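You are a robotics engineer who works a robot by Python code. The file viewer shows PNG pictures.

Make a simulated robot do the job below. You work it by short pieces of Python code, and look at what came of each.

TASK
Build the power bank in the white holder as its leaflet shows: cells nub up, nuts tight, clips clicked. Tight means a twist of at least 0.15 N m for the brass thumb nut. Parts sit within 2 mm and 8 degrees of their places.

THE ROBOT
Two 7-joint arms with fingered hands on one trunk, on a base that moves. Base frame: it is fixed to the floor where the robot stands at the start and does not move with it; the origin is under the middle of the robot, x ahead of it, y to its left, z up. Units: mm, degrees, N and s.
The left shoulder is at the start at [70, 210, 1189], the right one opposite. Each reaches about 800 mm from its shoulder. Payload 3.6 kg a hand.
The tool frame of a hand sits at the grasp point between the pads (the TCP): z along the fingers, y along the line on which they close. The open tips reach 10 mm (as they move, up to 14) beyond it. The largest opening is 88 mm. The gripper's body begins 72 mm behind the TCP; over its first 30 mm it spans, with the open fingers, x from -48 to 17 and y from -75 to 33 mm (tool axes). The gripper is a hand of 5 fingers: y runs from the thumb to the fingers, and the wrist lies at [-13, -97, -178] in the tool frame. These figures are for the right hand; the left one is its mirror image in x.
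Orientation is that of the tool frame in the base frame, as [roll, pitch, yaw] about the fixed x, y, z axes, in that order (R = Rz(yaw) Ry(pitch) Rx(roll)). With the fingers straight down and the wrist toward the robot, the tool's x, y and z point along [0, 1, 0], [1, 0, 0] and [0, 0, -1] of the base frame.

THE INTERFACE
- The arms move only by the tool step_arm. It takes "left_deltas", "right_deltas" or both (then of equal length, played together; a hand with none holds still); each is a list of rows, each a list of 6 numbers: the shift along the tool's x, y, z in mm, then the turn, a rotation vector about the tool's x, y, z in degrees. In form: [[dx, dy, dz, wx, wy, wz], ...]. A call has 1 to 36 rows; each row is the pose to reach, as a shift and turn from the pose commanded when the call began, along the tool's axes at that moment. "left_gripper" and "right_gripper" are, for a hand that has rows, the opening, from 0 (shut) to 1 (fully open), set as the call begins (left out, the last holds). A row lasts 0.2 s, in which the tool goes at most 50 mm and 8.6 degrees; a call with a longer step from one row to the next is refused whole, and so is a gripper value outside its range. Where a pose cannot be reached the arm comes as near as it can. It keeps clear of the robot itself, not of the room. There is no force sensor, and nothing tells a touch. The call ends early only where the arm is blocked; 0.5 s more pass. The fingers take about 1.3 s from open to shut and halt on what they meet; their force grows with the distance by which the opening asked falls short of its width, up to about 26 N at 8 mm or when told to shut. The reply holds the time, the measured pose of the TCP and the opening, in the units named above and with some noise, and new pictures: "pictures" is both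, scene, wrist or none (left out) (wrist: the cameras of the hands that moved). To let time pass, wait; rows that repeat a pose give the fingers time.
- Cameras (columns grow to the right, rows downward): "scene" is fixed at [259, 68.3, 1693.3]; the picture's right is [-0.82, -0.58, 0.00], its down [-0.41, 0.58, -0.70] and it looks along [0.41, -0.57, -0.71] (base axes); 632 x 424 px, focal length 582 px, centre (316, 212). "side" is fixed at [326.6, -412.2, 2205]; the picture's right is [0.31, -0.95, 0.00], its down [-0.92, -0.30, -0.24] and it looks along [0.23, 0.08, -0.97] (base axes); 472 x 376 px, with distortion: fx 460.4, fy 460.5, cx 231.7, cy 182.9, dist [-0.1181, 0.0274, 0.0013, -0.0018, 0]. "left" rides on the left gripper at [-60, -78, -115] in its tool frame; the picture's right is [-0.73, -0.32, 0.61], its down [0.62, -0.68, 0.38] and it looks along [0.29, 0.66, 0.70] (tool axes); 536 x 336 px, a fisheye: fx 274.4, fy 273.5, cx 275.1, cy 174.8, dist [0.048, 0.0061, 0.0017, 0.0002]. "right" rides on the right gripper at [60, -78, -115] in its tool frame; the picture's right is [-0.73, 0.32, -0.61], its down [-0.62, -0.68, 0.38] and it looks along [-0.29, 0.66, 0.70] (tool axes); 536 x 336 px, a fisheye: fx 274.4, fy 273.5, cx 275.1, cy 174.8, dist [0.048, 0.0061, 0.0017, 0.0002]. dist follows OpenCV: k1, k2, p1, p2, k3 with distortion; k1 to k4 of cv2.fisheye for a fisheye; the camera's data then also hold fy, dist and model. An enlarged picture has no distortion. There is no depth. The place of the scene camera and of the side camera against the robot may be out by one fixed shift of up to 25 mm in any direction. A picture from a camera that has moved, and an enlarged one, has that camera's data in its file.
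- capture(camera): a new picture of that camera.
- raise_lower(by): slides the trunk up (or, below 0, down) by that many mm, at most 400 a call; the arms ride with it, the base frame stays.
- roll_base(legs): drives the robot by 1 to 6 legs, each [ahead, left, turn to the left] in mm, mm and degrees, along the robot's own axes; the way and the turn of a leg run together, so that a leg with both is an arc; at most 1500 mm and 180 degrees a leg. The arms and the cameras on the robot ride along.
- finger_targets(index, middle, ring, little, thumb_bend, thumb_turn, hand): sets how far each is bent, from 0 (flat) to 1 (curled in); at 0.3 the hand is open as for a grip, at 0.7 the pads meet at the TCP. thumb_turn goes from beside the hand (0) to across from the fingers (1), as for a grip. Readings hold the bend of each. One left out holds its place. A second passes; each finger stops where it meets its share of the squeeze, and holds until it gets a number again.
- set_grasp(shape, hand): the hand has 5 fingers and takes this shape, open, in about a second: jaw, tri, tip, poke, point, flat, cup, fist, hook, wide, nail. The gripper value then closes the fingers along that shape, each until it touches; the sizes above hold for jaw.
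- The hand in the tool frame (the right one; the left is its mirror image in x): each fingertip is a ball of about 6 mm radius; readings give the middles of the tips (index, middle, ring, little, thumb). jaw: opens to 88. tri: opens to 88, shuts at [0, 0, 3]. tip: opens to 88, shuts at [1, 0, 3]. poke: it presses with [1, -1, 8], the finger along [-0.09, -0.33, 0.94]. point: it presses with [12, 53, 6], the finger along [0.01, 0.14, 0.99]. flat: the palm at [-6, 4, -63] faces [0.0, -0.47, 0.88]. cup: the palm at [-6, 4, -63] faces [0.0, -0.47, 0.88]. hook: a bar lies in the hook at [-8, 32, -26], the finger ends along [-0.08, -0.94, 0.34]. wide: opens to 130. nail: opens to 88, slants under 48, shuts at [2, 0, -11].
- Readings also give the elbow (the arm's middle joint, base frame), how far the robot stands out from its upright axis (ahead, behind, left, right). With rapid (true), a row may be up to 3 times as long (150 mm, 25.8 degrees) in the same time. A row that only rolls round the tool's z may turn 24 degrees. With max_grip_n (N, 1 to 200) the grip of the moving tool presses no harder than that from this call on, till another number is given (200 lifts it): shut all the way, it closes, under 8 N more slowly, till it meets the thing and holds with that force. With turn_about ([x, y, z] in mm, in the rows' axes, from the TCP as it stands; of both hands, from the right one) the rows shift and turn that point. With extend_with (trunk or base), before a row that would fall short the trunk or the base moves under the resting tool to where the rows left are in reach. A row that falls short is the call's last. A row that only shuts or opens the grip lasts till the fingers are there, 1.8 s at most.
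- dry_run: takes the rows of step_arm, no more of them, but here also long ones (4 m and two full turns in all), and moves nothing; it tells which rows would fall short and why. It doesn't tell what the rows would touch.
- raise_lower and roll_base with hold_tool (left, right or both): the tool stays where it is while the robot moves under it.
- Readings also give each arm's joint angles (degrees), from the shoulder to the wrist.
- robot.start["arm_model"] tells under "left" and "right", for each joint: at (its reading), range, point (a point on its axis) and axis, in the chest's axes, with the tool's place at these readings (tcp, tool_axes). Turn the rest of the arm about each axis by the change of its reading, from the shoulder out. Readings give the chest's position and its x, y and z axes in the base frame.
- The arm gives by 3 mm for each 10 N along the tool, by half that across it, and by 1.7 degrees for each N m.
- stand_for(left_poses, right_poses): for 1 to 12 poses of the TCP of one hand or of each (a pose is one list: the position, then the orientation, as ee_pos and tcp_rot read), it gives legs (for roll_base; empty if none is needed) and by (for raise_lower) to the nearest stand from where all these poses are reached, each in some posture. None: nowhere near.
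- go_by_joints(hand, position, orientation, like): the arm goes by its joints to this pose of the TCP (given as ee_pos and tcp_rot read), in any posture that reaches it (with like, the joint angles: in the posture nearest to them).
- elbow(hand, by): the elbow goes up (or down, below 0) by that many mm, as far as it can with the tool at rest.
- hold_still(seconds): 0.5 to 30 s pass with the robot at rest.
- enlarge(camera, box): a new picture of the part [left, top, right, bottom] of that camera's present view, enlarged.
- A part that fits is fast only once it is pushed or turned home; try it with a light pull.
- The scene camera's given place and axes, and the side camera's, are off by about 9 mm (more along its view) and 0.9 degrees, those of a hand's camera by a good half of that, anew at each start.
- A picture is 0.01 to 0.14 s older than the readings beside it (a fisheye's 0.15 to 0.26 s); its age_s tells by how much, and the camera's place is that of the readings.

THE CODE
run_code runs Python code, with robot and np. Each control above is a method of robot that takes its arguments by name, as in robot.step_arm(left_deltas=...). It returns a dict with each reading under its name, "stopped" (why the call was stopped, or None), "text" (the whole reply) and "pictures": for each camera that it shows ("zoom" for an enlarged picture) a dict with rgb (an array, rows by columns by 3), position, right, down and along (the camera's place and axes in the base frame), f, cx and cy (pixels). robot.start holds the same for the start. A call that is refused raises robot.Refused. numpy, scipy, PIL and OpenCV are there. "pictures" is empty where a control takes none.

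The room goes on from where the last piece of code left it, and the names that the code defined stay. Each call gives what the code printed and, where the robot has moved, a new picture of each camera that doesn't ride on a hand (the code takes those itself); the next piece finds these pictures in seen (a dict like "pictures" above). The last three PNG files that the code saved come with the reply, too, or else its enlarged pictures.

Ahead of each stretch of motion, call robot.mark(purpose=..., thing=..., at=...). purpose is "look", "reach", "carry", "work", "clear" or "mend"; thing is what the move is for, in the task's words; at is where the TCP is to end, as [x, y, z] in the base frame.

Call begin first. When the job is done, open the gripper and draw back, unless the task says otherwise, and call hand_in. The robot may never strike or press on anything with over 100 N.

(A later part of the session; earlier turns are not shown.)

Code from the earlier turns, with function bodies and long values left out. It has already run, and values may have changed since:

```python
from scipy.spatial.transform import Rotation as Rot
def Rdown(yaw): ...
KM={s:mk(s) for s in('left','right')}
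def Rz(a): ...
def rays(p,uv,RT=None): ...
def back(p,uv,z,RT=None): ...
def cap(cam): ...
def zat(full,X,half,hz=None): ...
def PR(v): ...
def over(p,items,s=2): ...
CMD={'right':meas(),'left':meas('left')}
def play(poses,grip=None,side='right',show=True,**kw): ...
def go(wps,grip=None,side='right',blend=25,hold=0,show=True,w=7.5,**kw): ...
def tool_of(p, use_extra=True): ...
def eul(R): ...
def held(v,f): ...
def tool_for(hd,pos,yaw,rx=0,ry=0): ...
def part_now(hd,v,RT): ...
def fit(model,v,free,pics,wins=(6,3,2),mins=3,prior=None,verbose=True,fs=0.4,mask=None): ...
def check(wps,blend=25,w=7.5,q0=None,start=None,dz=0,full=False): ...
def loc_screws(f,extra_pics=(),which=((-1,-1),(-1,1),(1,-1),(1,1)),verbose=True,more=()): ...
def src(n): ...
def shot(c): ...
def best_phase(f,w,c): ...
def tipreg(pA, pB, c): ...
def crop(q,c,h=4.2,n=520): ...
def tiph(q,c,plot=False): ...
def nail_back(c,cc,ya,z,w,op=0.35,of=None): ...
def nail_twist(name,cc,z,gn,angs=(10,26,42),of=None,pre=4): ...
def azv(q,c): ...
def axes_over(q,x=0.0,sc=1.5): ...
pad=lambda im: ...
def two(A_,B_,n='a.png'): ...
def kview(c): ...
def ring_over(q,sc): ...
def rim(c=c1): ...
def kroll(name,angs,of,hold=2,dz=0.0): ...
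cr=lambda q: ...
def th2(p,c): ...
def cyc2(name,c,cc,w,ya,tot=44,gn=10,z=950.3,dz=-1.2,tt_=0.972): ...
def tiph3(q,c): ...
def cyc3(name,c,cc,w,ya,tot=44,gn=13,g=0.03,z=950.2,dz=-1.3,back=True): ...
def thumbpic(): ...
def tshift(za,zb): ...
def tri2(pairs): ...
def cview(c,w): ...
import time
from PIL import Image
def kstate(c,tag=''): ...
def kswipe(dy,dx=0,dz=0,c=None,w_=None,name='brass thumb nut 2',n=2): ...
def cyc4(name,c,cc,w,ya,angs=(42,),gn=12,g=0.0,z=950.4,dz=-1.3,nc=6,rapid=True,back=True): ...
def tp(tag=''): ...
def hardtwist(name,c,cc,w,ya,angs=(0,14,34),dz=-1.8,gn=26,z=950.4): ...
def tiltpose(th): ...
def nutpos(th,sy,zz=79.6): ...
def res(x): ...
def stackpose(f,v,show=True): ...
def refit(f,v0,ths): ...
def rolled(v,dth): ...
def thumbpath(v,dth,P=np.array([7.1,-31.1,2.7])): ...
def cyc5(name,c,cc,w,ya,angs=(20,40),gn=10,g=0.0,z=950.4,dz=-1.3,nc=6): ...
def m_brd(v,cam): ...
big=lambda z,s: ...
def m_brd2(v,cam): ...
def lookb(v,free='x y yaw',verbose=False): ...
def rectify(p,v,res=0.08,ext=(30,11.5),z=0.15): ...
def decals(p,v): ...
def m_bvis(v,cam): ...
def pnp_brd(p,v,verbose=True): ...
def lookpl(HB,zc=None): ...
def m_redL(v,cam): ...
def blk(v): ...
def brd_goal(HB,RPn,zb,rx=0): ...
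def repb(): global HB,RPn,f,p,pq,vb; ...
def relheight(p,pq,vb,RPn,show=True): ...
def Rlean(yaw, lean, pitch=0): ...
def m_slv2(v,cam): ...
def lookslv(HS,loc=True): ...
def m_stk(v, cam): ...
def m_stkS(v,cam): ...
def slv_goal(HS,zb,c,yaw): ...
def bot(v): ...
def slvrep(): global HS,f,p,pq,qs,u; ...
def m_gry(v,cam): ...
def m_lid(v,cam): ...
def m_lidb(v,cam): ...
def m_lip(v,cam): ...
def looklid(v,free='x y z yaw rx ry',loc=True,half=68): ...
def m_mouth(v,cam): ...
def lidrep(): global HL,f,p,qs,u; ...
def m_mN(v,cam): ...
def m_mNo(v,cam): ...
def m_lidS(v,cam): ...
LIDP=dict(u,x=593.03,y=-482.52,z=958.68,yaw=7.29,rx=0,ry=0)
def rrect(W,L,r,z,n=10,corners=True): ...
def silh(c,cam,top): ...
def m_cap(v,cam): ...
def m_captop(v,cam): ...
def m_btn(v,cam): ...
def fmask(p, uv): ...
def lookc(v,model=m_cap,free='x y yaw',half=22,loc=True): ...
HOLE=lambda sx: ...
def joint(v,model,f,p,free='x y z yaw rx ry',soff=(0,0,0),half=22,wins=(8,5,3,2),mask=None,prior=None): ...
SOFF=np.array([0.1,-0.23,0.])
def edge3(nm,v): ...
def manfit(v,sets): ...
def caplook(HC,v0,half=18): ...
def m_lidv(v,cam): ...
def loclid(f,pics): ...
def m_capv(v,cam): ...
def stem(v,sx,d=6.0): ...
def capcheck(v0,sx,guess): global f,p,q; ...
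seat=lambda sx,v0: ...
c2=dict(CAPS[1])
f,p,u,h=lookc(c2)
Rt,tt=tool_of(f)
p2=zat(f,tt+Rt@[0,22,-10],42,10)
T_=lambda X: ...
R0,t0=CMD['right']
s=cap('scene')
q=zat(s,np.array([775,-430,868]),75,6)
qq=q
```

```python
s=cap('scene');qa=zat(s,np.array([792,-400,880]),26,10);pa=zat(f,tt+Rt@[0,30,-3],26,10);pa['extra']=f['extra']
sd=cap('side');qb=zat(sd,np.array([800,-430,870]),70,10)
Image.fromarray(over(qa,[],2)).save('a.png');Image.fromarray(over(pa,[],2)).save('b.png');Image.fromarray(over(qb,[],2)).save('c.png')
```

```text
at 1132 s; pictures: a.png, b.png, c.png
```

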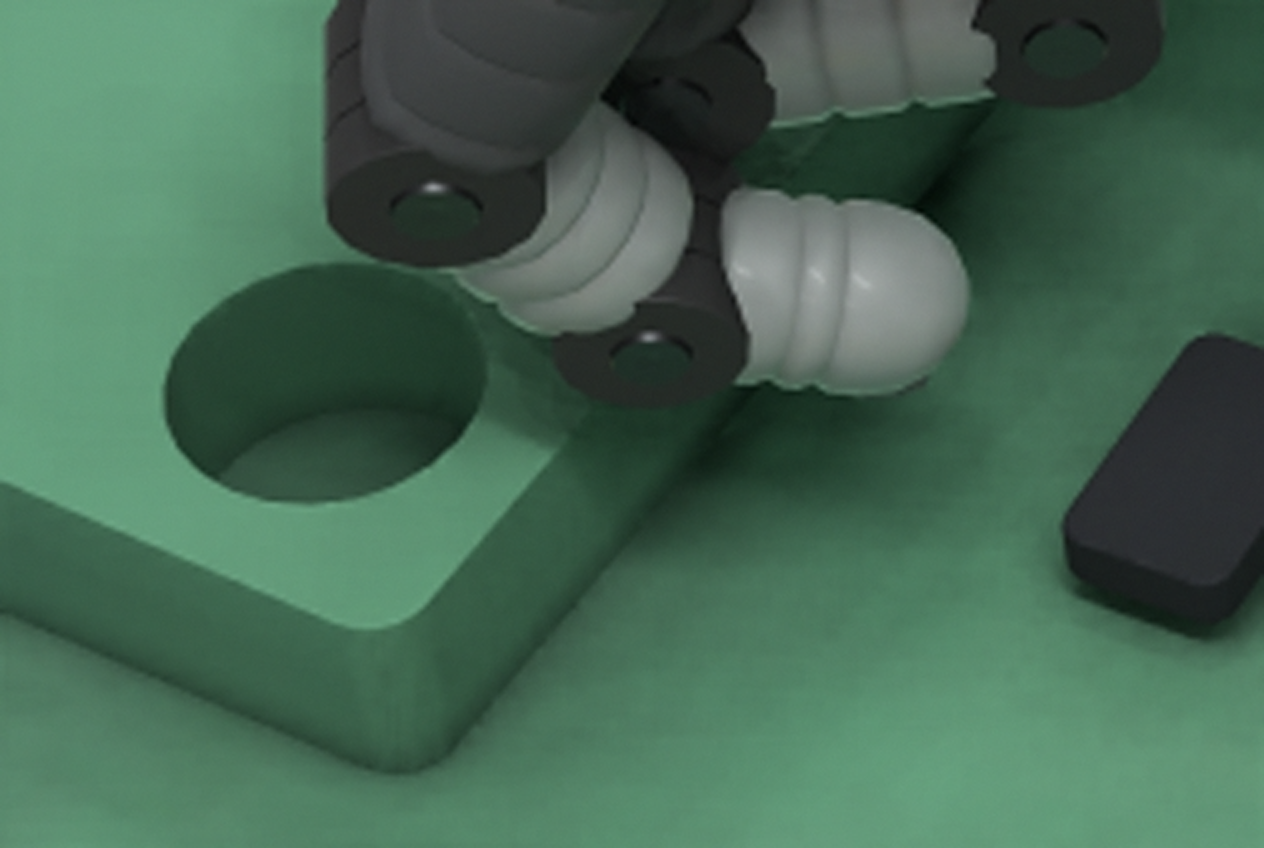

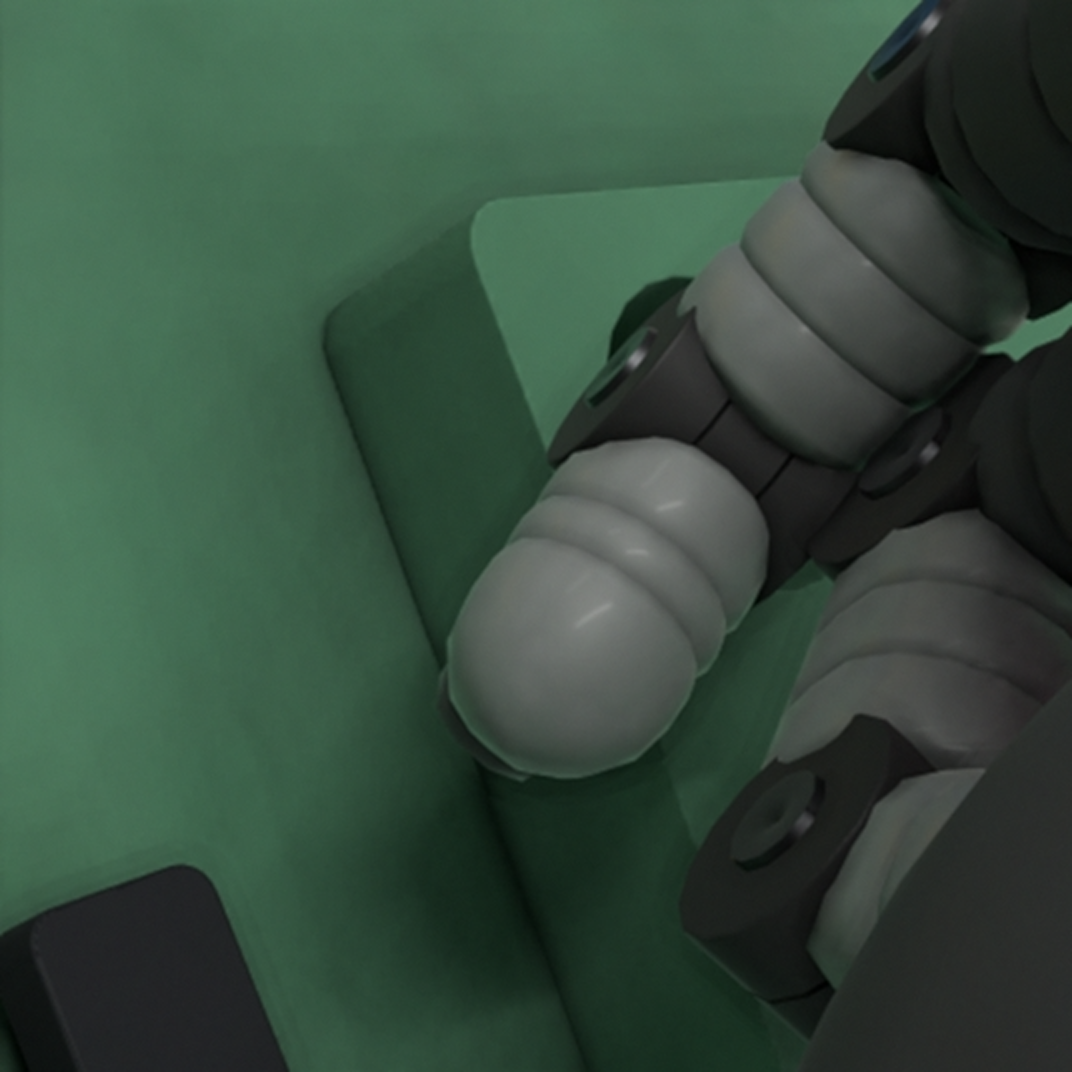

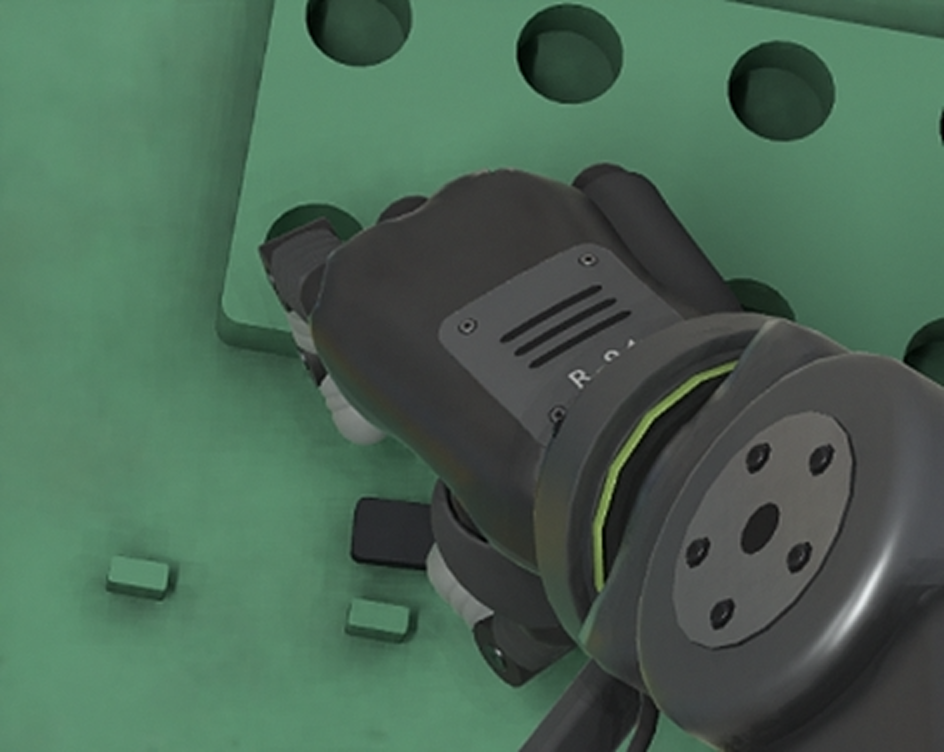

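```python
hh=lambda u:(u[0]/2-0.25,u[1]/2-0.25)
for uv in [(330,362),(385,505),(440,655),(585,1062)]:
    X=back(pa,hh(uv),862.35)[0];print('bottom hand',X.round(1),T_(X))
for uv in [(455,748),(600,575),(750,392),(940,178)]:
    X=back(qa,hh(uv),862.35)[0];print('bottom scene',X.round(1),T_(X))
for z in (875,876,877):
    print(z,[back(pa,hh(uv),z)[0][:2].round(1) for uv in [(475,262),(545,450),(690,830)]],[back(qa,hh(uv),z)[0][:2].round(1) for uv in [(425,605),(555,450)]])
for nm,a,b in [('DIP side',(615,368),(651,358)),('tip',(573,655),(868,297)),('mid DIP',(775,820),(1064,48)),('mid PIP',(897,452),(678,98)),('PIP',(903,35),(435,212))]:
    X,e=tri2([(pa,hh(a)),(qa,hh(b))]);print(nm,X.round(1),T_(X),e)
d=np.linalg.norm(np.array(qa['position'])-[788,-398,892]);print('mm/px2',d/qa['f']/2,'DIP r',(748-553)/2*d/qa['f']/2,'tip r',(395-200)/2*d/qa['f']/2)
o,dd=rays(qq,np.array([hh((890,300)),hh((760,325)),hh((742,380))]));
for d_,xt in zip(dd,(8.5,2.2,4)):
    a=Rt.T@(o-tt);b=Rt.T@d_;print('thumb',(a+b*(xt-a[0])/b[0]).round(1))
```

```text
bottom hand [ 798.  -384.4  862.4] [ 8.6 47.8 16.4]
bottom hand [ 799.3 -393.6  862.4] [ 1.4 41.9 16.4]
bottom hand [ 800.5 -403.   862.4] [-5.8 35.7 16.4]
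bottom hand [ 803.3 -427.6  862.4] [-24.4  19.3  16.4]
bottom scene [ 796.7 -384.4  862.4] [ 9.6 46.9 16.4]
bottom scene [ 798.7 -400.2  862.4] [-2.6 36.5 16.4]
bottom scene [ 801.  -417.2  862.4] [-15.7  25.6  16.4]
bottom scene [ 803.1 -438.   862.4] [-31.2  11.5  16.4]
875 [array([ 799.1, -383.6]), array([ 800.4, -395.3]), array([ 803.3, -417.8])] [array([ 797.4, -384.9]), array([ 799.3, -399. ])]
876 [array([ 798. , -384.2]), array([ 799.4, -395.7]), array([ 802.2, -418. ])] [array([ 796.8, -384.3]), array([ 798.6, -398.4])]
877 [array([ 797. , -384.7]), array([ 798.3, -396.1]), array([ 801.1, -418.3])] [array([ 796.1, -383.7]), array([ 797.9, -397.8])]
DIP side [ 788.1 -398.   892.3] [  6.8  31.1 -13.6] [0.36, 0.36]
tip [ 783.1 -411.7  888.7] [  1.3  17.6 -10. ] [0.55, 0.55]
mid DIP [ 775.9 -424.3  904.4] [ -1.9   3.4 -25.7] [0.46, 0.46]
mid PIP [ 792.2 -407.5  904.4] [ -2.7  26.9 -25.7] [0.12, 0.12]
PIP [ 794.  -388.4  910.6] [  8.8  42.2 -31.9] [0.35, 0.35]
mm/px2 0.062670697323837 DIP r 6.110392989074107 tip r 6.110392989074107
thumb [  8.5 -35.7 -18.5]
thumb [  2.2 -18.2 -11. ]
thumb [  4.  -14.8  -2.5]
at 1132 s; pictures: none, as the robot has not moved
```

```python
R0,t0=CMD['right'];t1=t0+R0@[0,-1.2,0]+[0,0,-11]
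play([(R0,t0+(t1-t0)*0.6),(R0,t1),(R0,t1),(R0,t1)]);tp()
f,p,u,h=lookc(c2);Rt,tt=tool_of(f)
q=zat(cap('scene'),np.array([778,-415,872]),34,6)
two(over(p,[(m_cap,u)],1),over(q,[(m_cap,c2)],1))
```

```text
t 1132.9 stop None pos [772.2, -426.3, 866.2] rot [179.9, 0.2, 137.7] open 21.5 q [67.6, 72.0, -93.7, 72.4, 125.7, -37.4, -58.4] elbow [449.3, -531.6, 1173.1] chest z 1221.8
   off cmd [1.62 0.59 0.17] [-0.06 -0.22 -0.3 ]
 1132.9 open 21.5 [1.9, 16.8, -10.8] [-7.5, -2.4, -40.4] [2.2, -17.3, -11.2] [0.71, 0.93, 0.95, 0.96, 0.5, 1.0] dz 0.2
x=769.15(0.01) y=-425.34(0.01) yaw=10.79(0.16) | n 37 inl 1.00
screws 1 in tool [ 2.58 -0.21 -2.67] yaw rel -37.2 arm err [ 0.62 -0.04 -0.26]
at 1133 s; pictures: scene, side, a.png
```

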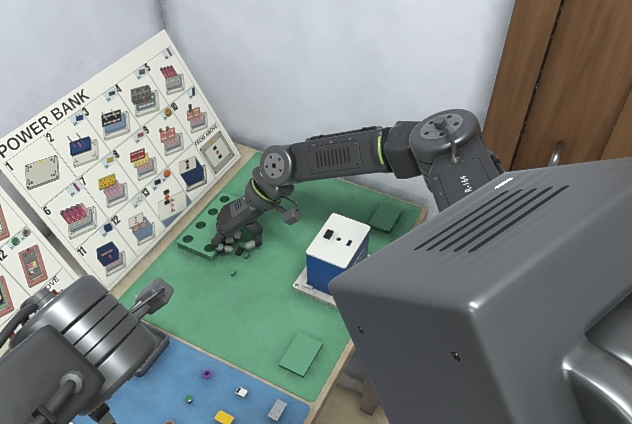

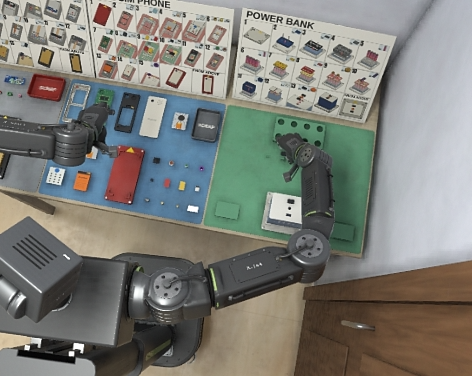

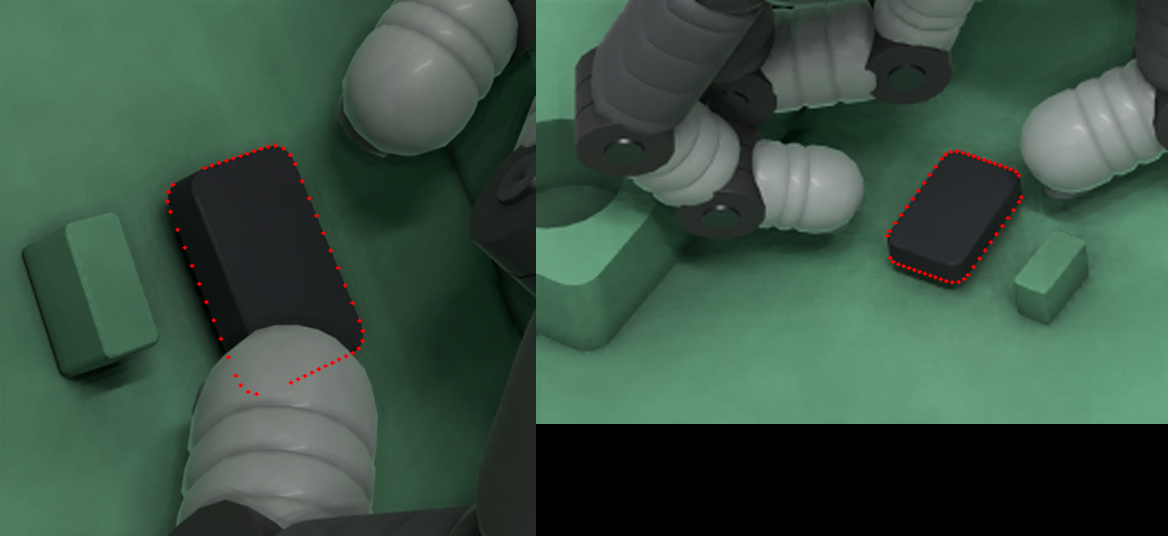

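```python
R0,t0=CMD['right'];t1=t0+R0@[0.6,-0.5,0]+[0,0,-4.7]
play([(R0,t1)]*3);tp()
f,p,u,h=lookc(c2)
q=zat(cap('scene'),np.array([778,-415,872]),34,6)
A0=np.hstack([over(p,[(m_cap,u)],1)[:424],over(q,[(m_cap,c2)],1)[:424]]);Image.fromarray(A0).save('a.png')
```

```text
t 1133.8 stop None pos [771.6, -427.4, 861.3] rot [179.9, 0.2, 137.7] open 21.5 q [66.7, 71.7, -93.5, 71.9, 126.3, -37.0, -59.2] elbow [451.3, -533.5, 1171.9] chest z 1221.8
   off cmd [ 1.8  -0.54 -0.03] [-0.06 -0.22 -0.3 ]
 1133.8 open 21.5 [1.9, 16.8, -10.8] [-7.5, -2.4, -40.4] [2.2, -17.3, -11.2] [0.71, 0.93, 0.95, 0.96, 0.5, 1.0] dz -0.0
x=769.56(0.02) y=-425.49(0.01) yaw=10.92(0.16) | n 41 inl 0.90
screws 1 in tool [ 2.04  0.33 -7.77] yaw rel -37.1 arm err [ 1.06 -0.26 -0.67]
at 1134 s; pictures: scene, side, a.png
```

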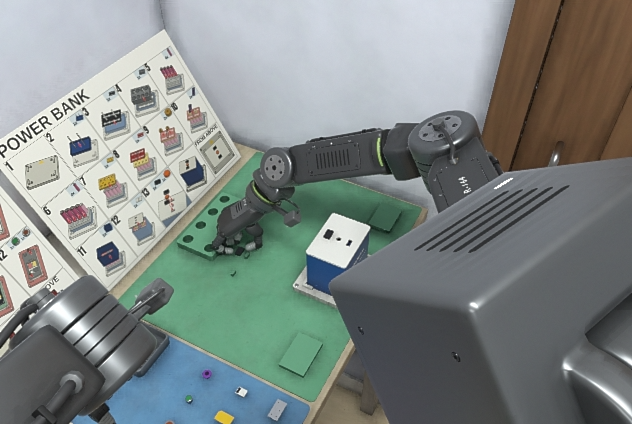

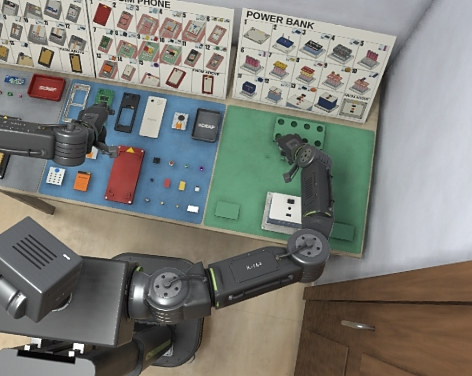

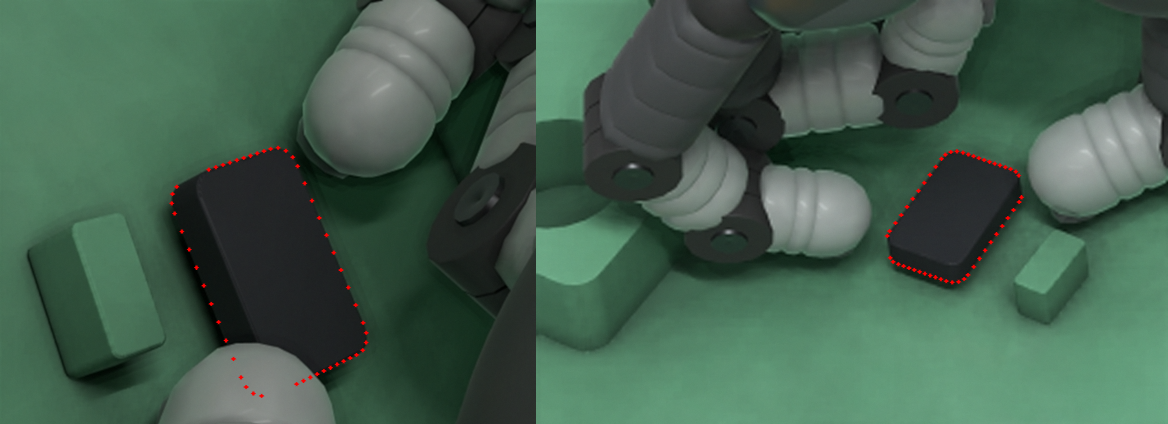

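```python
R0,t0=CMD['right']
play([(R0,t0)]*6,grip=0,max_grip_n=6);tp()
time.sleep(0.3);f=cap('right');loc_screws(f,verbose=False);c=np.array([c2['x'],c2['y'],c2['z']-2]);p=zat(f,c,20,7);p['extra']=f['extra'];q=zat(cap('scene'),c,22,7)
Image.fromarray(over(p,[],2)).save('a.png');Image.fromarray(over(q,[],2)).save('b.png')
```

```text
t 1135.8 stop None pos [771.3, -427.7, 861.6] rot [179.9, 0.2, 137.8] open 7.6 q [66.7, 71.8, -93.5, 71.9, 126.3, -37.1, -59.3] elbow [451.3, -533.5, 1171.9] chest z 1221.8
   off cmd [ 1.5  -0.84  0.27] [-0.06 -0.22 -0.2 ]
 1135.8 open 7.6 [2.5, 7.4, -12.0] [-7.5, -3.2, -47.2] [1.9, -12.9, -11.9] [0.74, 0.99, 1.0, 1.0, 0.5, 1.0] dz 0.3
at 1136 s; pictures: scene, side, a.png, b.png
```

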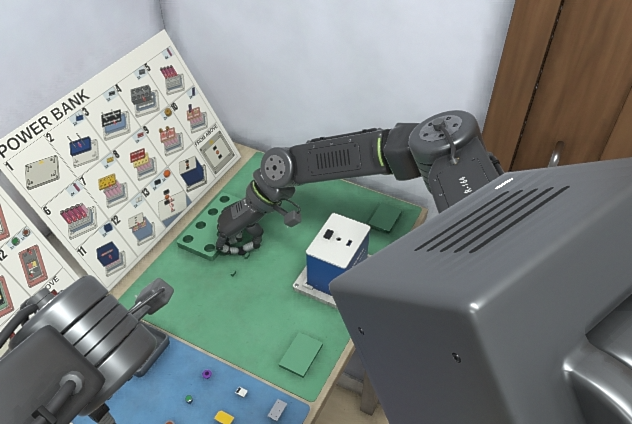

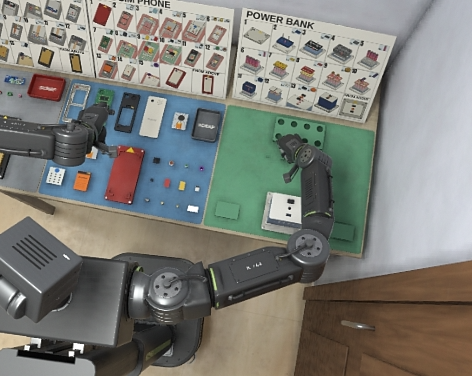

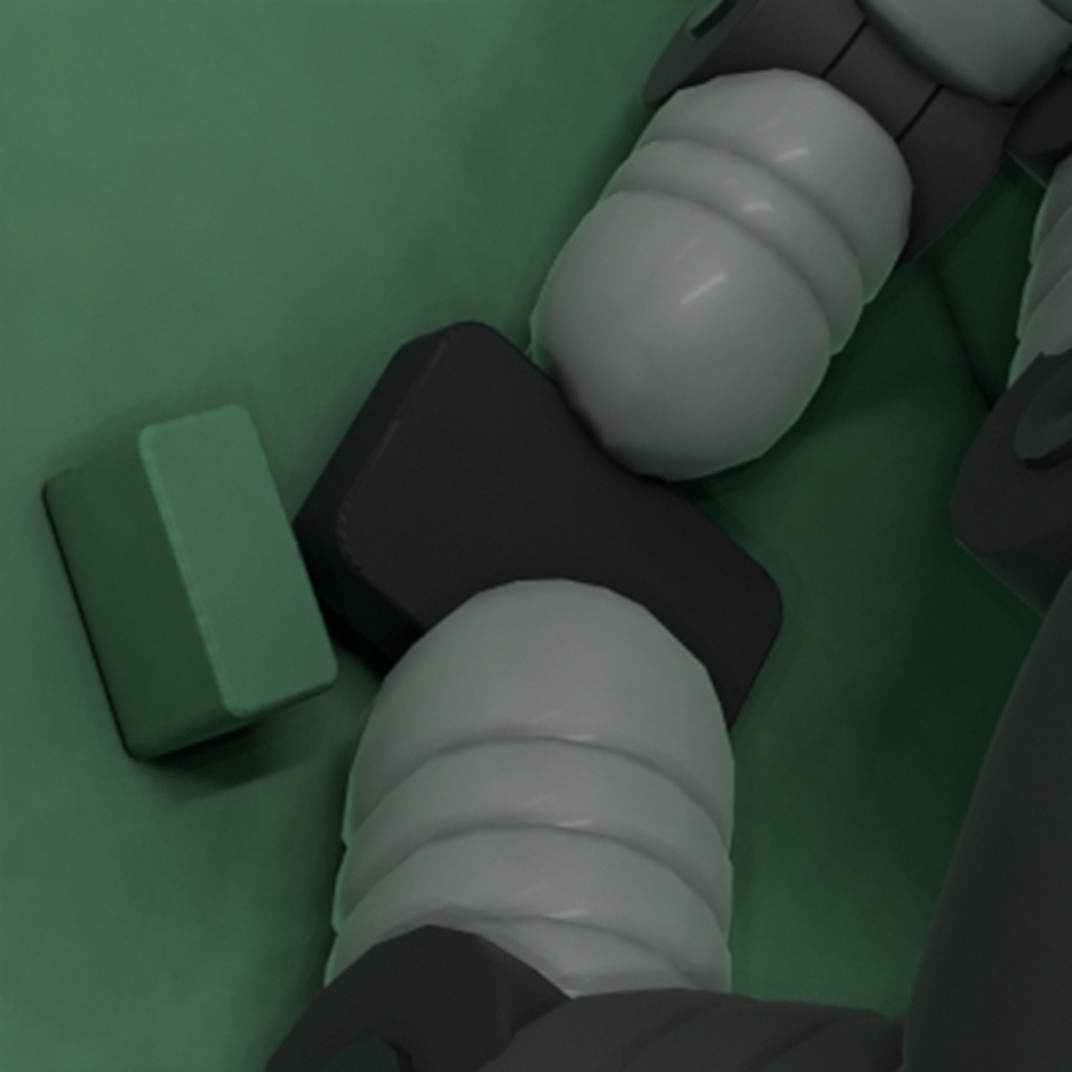

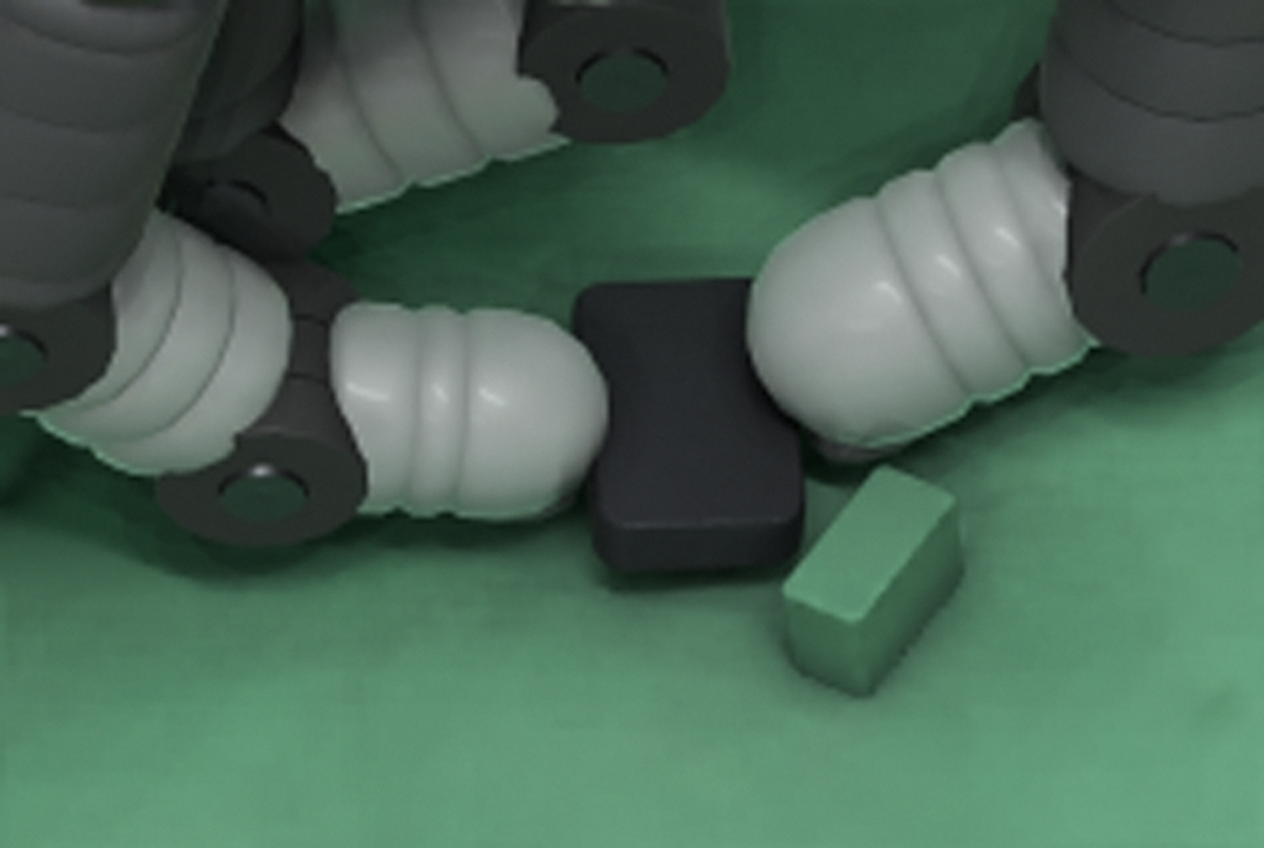

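```python
R0,t0=CMD['right']
robot.mark(purpose='carry',thing='second cap',at=[576,-485,957])
play([(R0,t0+[0,0,d]) for d in (5,13,21,29,29)]);tp()
HC2=(Rdown(0).T@Rz(-3)[:3,:3],np.array([2.5,-2.7,-7.5]))
f,p,q,w_=caplook(HC2,c2)
Image.fromarray(over(p,[(m_capv,w_)],2)).save('a.png');Image.fromarray(over(q,[(m_capv,w_)],2)).save('b.png')
```

```text
t 1137.1 stop None pos [771.1, -426.4, 890.8] rot [179.9, 0.2, 137.8] open 7.4 q [70.3, 74.3, -92.9, 75.6, 122.0, -39.7, -54.2] elbow [439.7, -540.1, 1181.6] chest z 1221.8
   off cmd [1.3  0.46 0.47] [-0.06 -0.22 -0.2 ]
 1137.1 open 7.4 [4.0, 7.8, -10.4] [-7.0, -1.5, -49.0] [1.9, -12.9, -11.9] [0.74, 1.0, 1.0, 1.0, 0.5, 1.0] dz 0.5
screws 1 arm err [ 0.96 -1.01  0.04] expected {'x': np.float64(767.07), 'y': np.float64(-428.18), 'z': np.float64(897.86), 'rx': np.float64(-0.15), 'ry': np.float64(-0.05), 'yaw': np.float64(44.77)}
at 1137 s; pictures: scene, side, a.png, b.png
```

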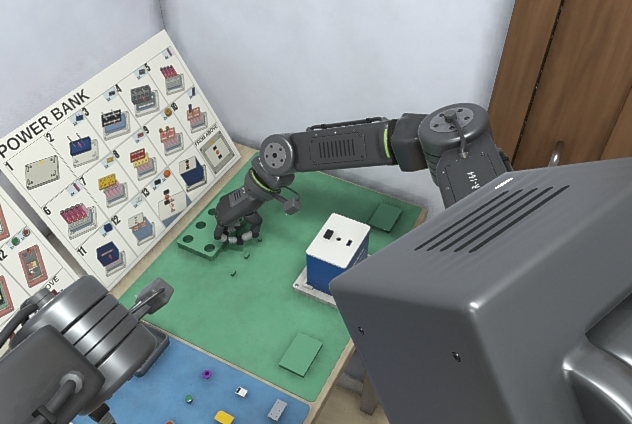

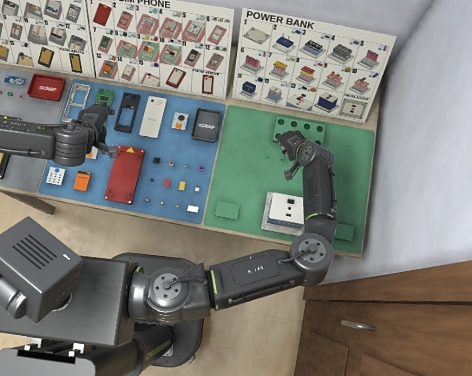

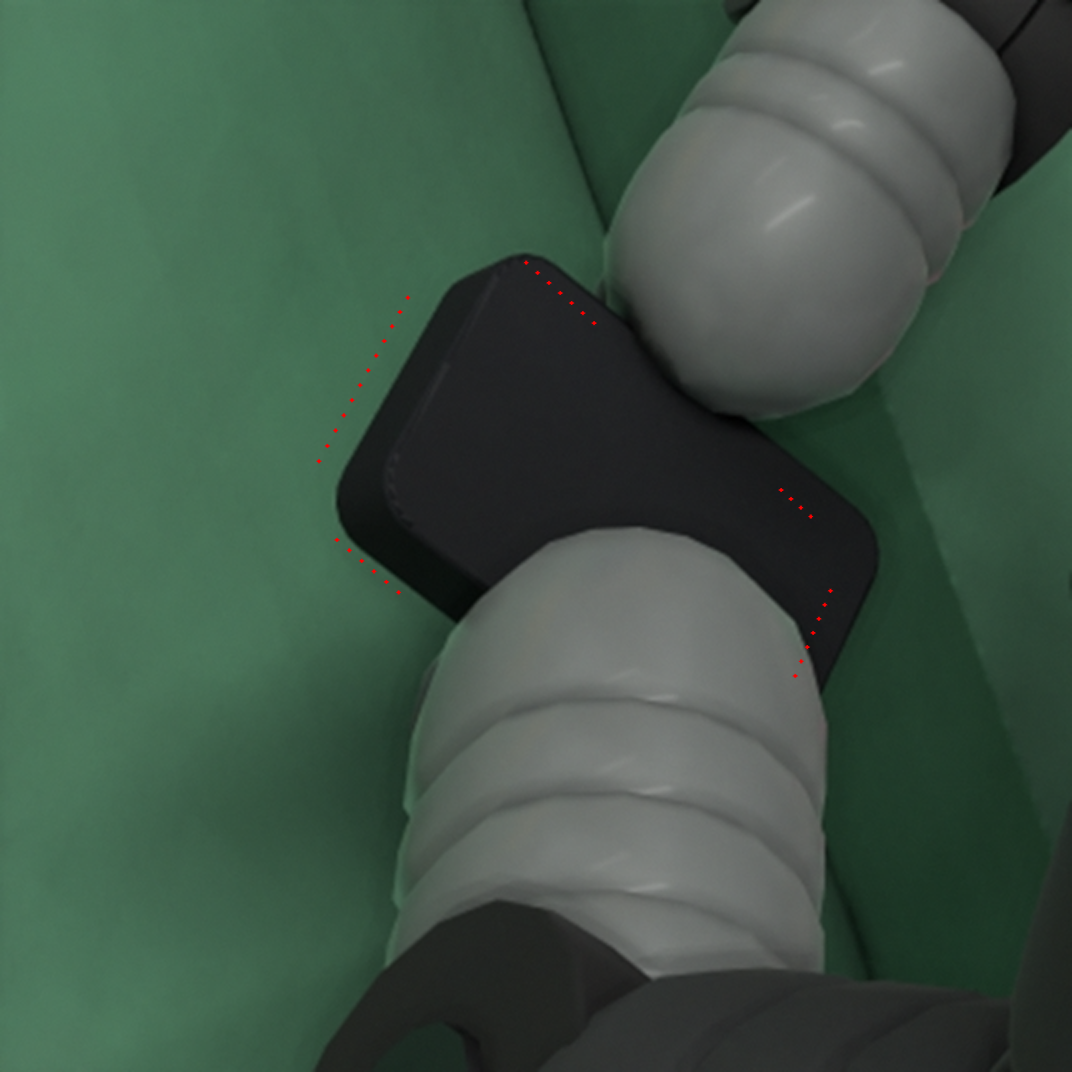

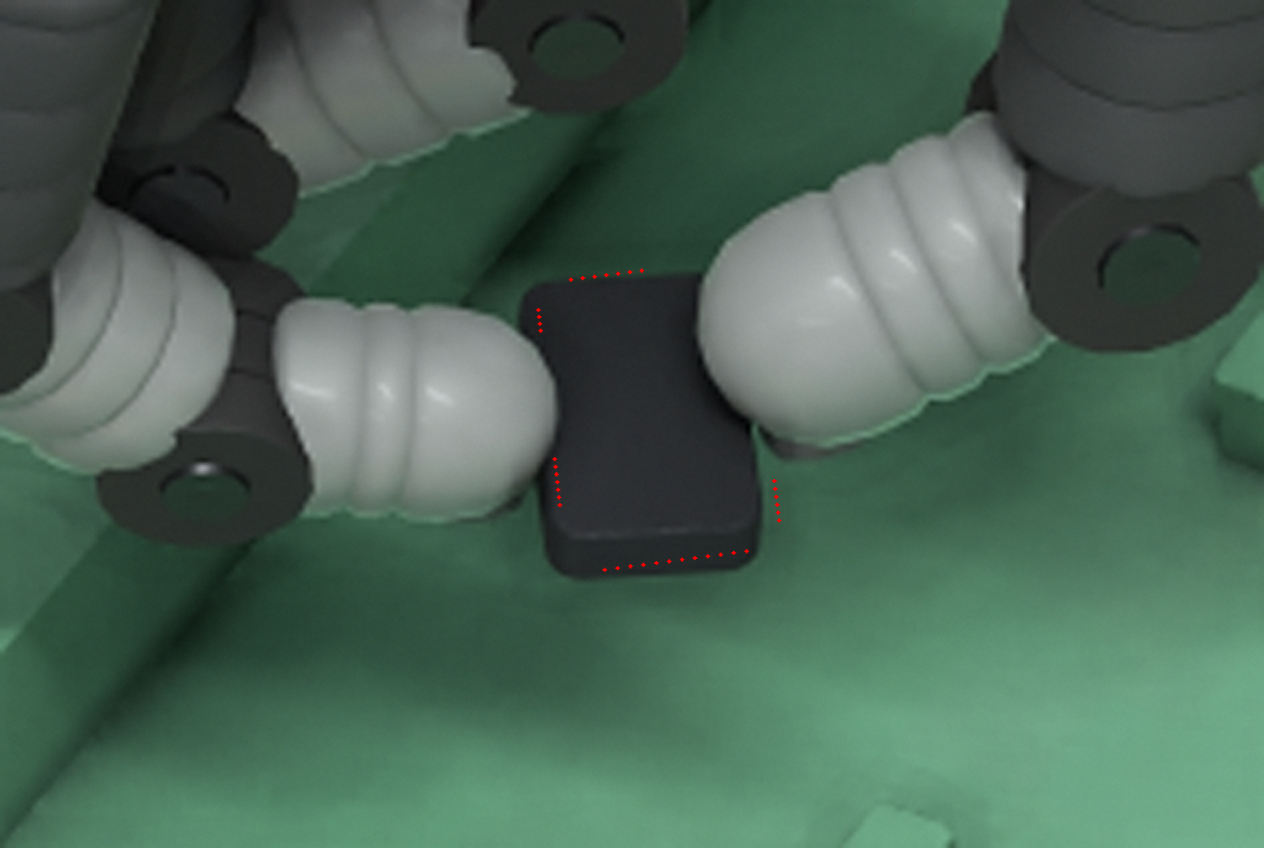

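```python
EH={'Ft':[(555,266),(600,300),(770,432),(850,497)],'Rt':[(872,585),(828,680)],'Lb':[(440,298),(352,455)],'Nb':[(362,548),(455,618)],'Lt':[(495,280),(400,445)],'Nt':[(420,530),(485,583)]}
ES={'Rt':[(550,282),(690,274)],'Lb':[(585,578),(725,570)],'Lt':[(585,533),(722,524)]}
pn=dict(p);pn['extra']=None
c2h=manfit(w_,[(p,0,EH),(q,np.zeros(3),ES)]);print(held(c2h,f)[1].round(2))
c2g=manfit(w_,[(p,0,EH)]);print(held(c2g,f)[1].round(2))
```

```text
{'x': 770.74, 'y': -427.82, 'z': 895.19, 'rx': -2.83, 'ry': -9.24, 'yaw': 47.43} rms 2.05
[ 0.03  0.03 -4.83]
{'x': 768.47, 'y': -428.38, 'z': 897.93, 'rx': -2.94, 'ry': -6.41, 'yaw': 47.01} rms 1.08
[ 1.33 -1.9  -7.57]
at 1137 s; pictures: none, as the robot has not moved
```

```python
HC=held(c2g,f);R0,t0=CMD['right']
th_,Rh=tool_for(HC,HOLE(-1)+[0,0,12.5],7.3,0,-2);print(th_,eul(Rh))
Rm=Rot.from_matrix([R0,Rh]).mean().as_matrix()
wps=[((735,-438,965),R0,30),((660,-466,992),Rm,32),(th_+[8,1,18],Rh,28),(th_,Rh,10)]
Q=check(wps)
go(wps,hold=3);tp()
f,p,q,w_=caplook(HC,c2)
pl_=loclid(f,[p]);w_=part_now(HC,c2,tool_of(f))
Image.fromarray(over(p,[(m_capv,w_)],2)).save('a.png');Image.fromarray(over(q,[(m_capv,w_)],2)).save('b.png');Image.fromarray(over(pl_,[(m_lidv,LIDP)],1)).save('c.png')
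```

```text
[ 575.63 -485.68  963.43] [-175.68   -2.84   98.18]
rows 12 min|q6| 37 max step 11 margin 19 err 0.0 end q [ 73. 118. -95. 125.  79. -37.  16.] elbow [ 231. -581. 1253.]
t 1140.3 stop None pos [576.3, -483.6, 963.7] rot [-175.7, -2.8, 98.2] open 7.5 q [73.7, 118.0, -95.2, 125.4, 78.0, -37.2, 16.8] elbow [228.2, -584.2, 1252.4] chest z 1222.2
   off cmd [0.67 2.08 0.27] [-0.04 -0.02  0.02]
 1140.3 open 7.5 [4.0, 7.8, -10.4] [-7.0, -1.5, -49.0] [1.9, -12.9, -11.9] [0.74, 1.0, 1.0, 1.0, 0.5, 1.0] dz 0.3
screws 3 arm err [-0.55  0.97  0.16] expected {'x': np.float64(573.64), 'y': np.float64(-483.97), 'z': np.float64(971.34), 'rx': np.float64(0.1), 'ry': np.float64(-1.95), 'yaw': np.float64(7.27)}
located n 66 inl 0.97 tool [ 575.05 -484.66  963.57] [-175.65   -2.84   98.15] vs reading [-1.25 -1.06 -0.13]
scene off [ 0.11 -0.22  0.  ]
at 1140 s; pictures: scene, side, a.png, b.png, c.png
```

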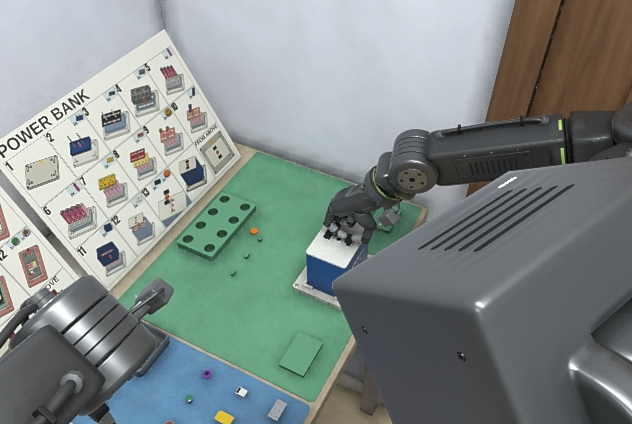

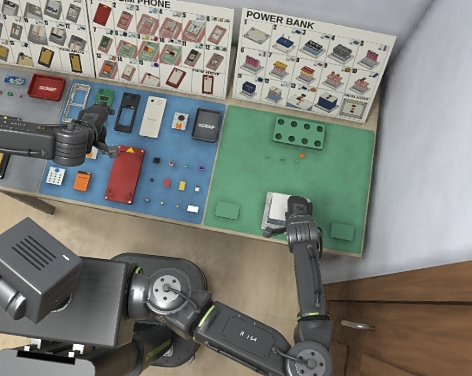

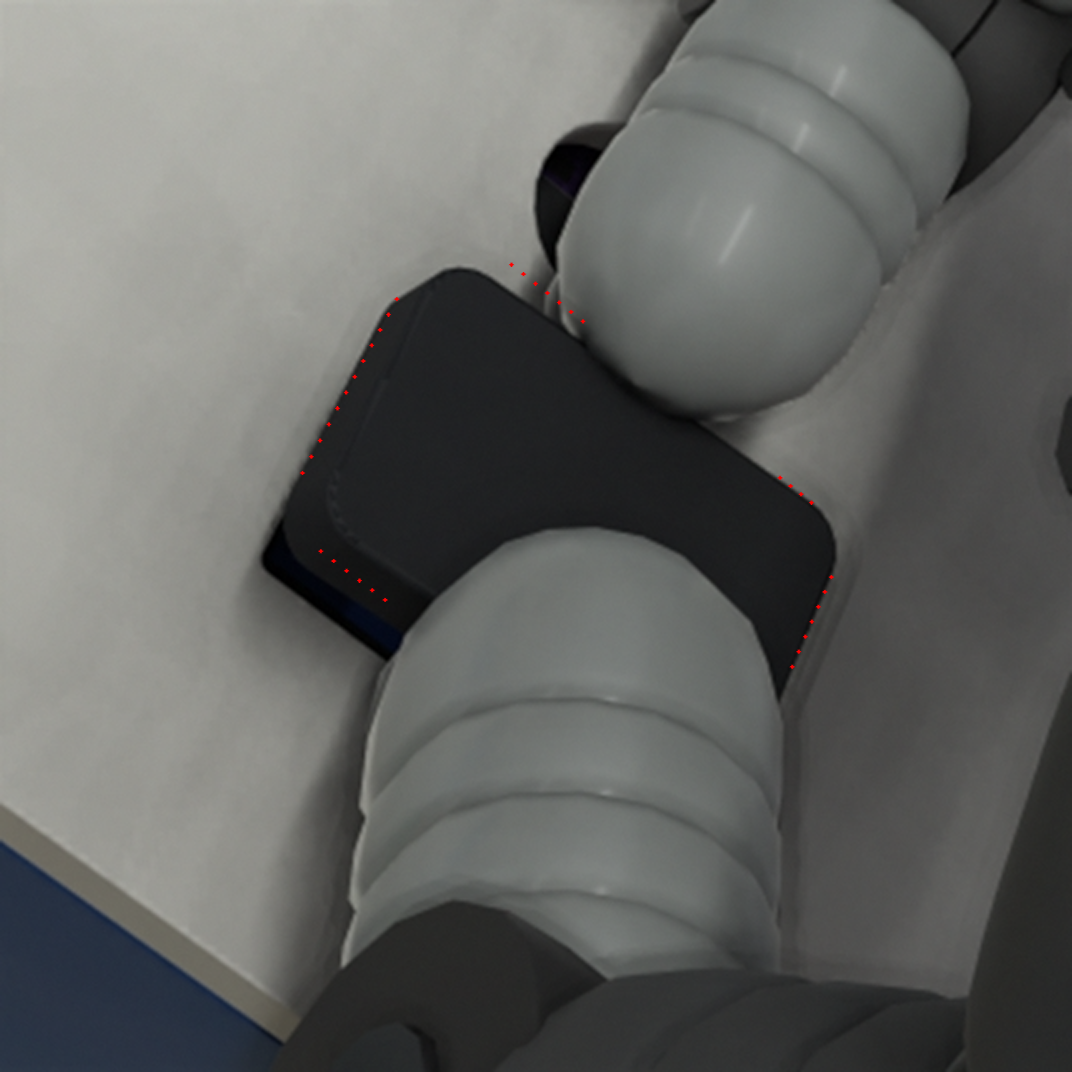

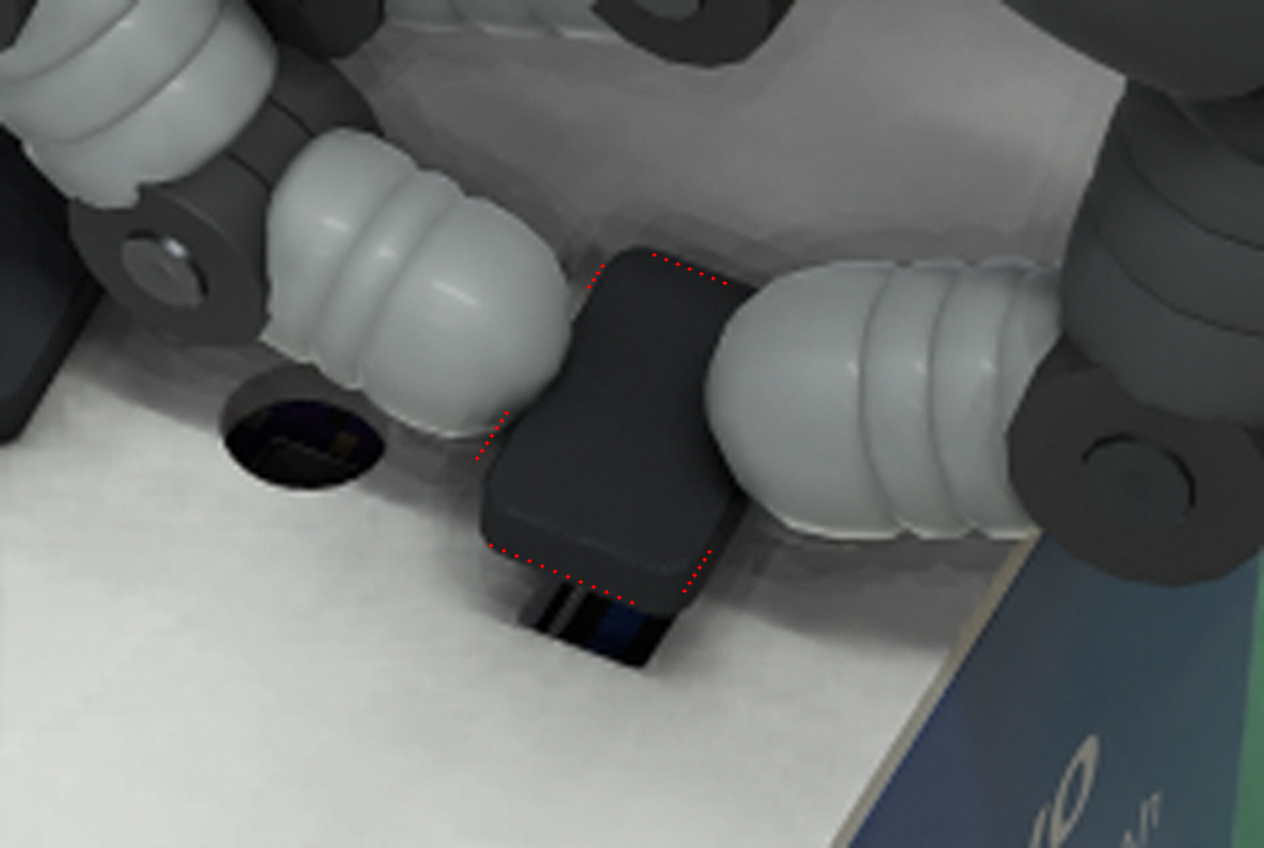

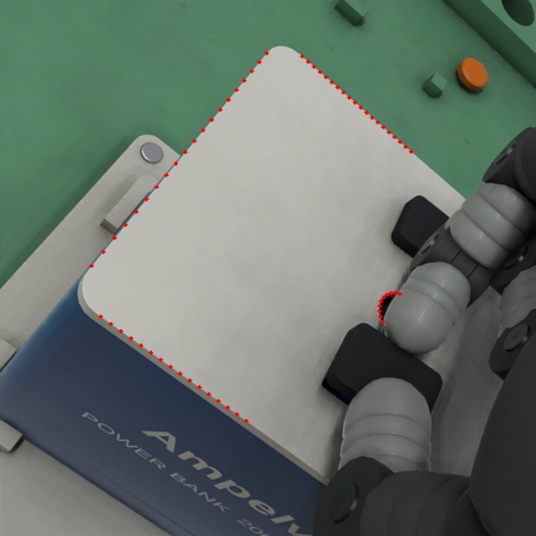

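```python
EH={'Ft':[(495,279),(575,336),(720,432),(805,494)],'Rt':[(829,582),(784,685)],'Lb':[(382,316),(295,492)],'Nb':[(315,573),(400,632)],'Lt':[(430,295),(342,462)],'Nt':[(365,552),(425,592)]}
ES={'Rt':[(662,250),(748,284)],'Lb':[(505,553),(560,579),(640,608)],'Lt':[(512,515),(640,568)],'Ft':[(607,268),(580,310),(505,436),(490,462)],'Nb':[(698,597),(742,520)],'Nt':[(697,553),(735,492)]}
u1=manfit(w_,[(p,0,EH),(q,SOFF,ES)]);print(held(u1,f)[1].round(2),stem(u1,-1).round(2))
u2=fit(m_capv,u1,'x y z yaw rx ry',[p,q],wins=(4,3,2));print(held(u2,f)[1].round(2),stem(u2,-1).round(2))
RL,tL=PR(LIDP)
for nm,pic,uv,off in [('hand NL',p,(260,562),0),('scene NL',q,(645,670),SOFF),('scene FL',q,(518,620),SOFF)]:
    X=back(pic,hh(uv),LIDP['z'])[0]-off;print(nm,(RL.T@(X-HOLE(-1))).round(2))
two(over(p,[(m_capv,u2)],1),over(q,[(m_capv,u2)],1))
```

```text
{'x': 573.14, 'y': -483.86, 'z': 971.39, 'rx': -3.59, 'ry': -1.7, 'yaw': 8.67} rms 1.12
[ 1.45 -2.37 -7.61] [-0.72  0.82  6.73]
x=573.01(0.03) y=-483.72(0.02) z=971.48(0.04) yaw=8.37(0.13) rx=-4.05(0.22) ry=-2.26(0.46) | n 70 inl 0.80
[ 1.61 -2.48 -7.68] [-0.76  0.93  6.82]
hand NL [-3.44  7.27  0.  ]
scene NL [-3.79  7.11  0.  ]
scene FL [3.44 7.   0.  ]
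at 1140 s; pictures: a.png
```

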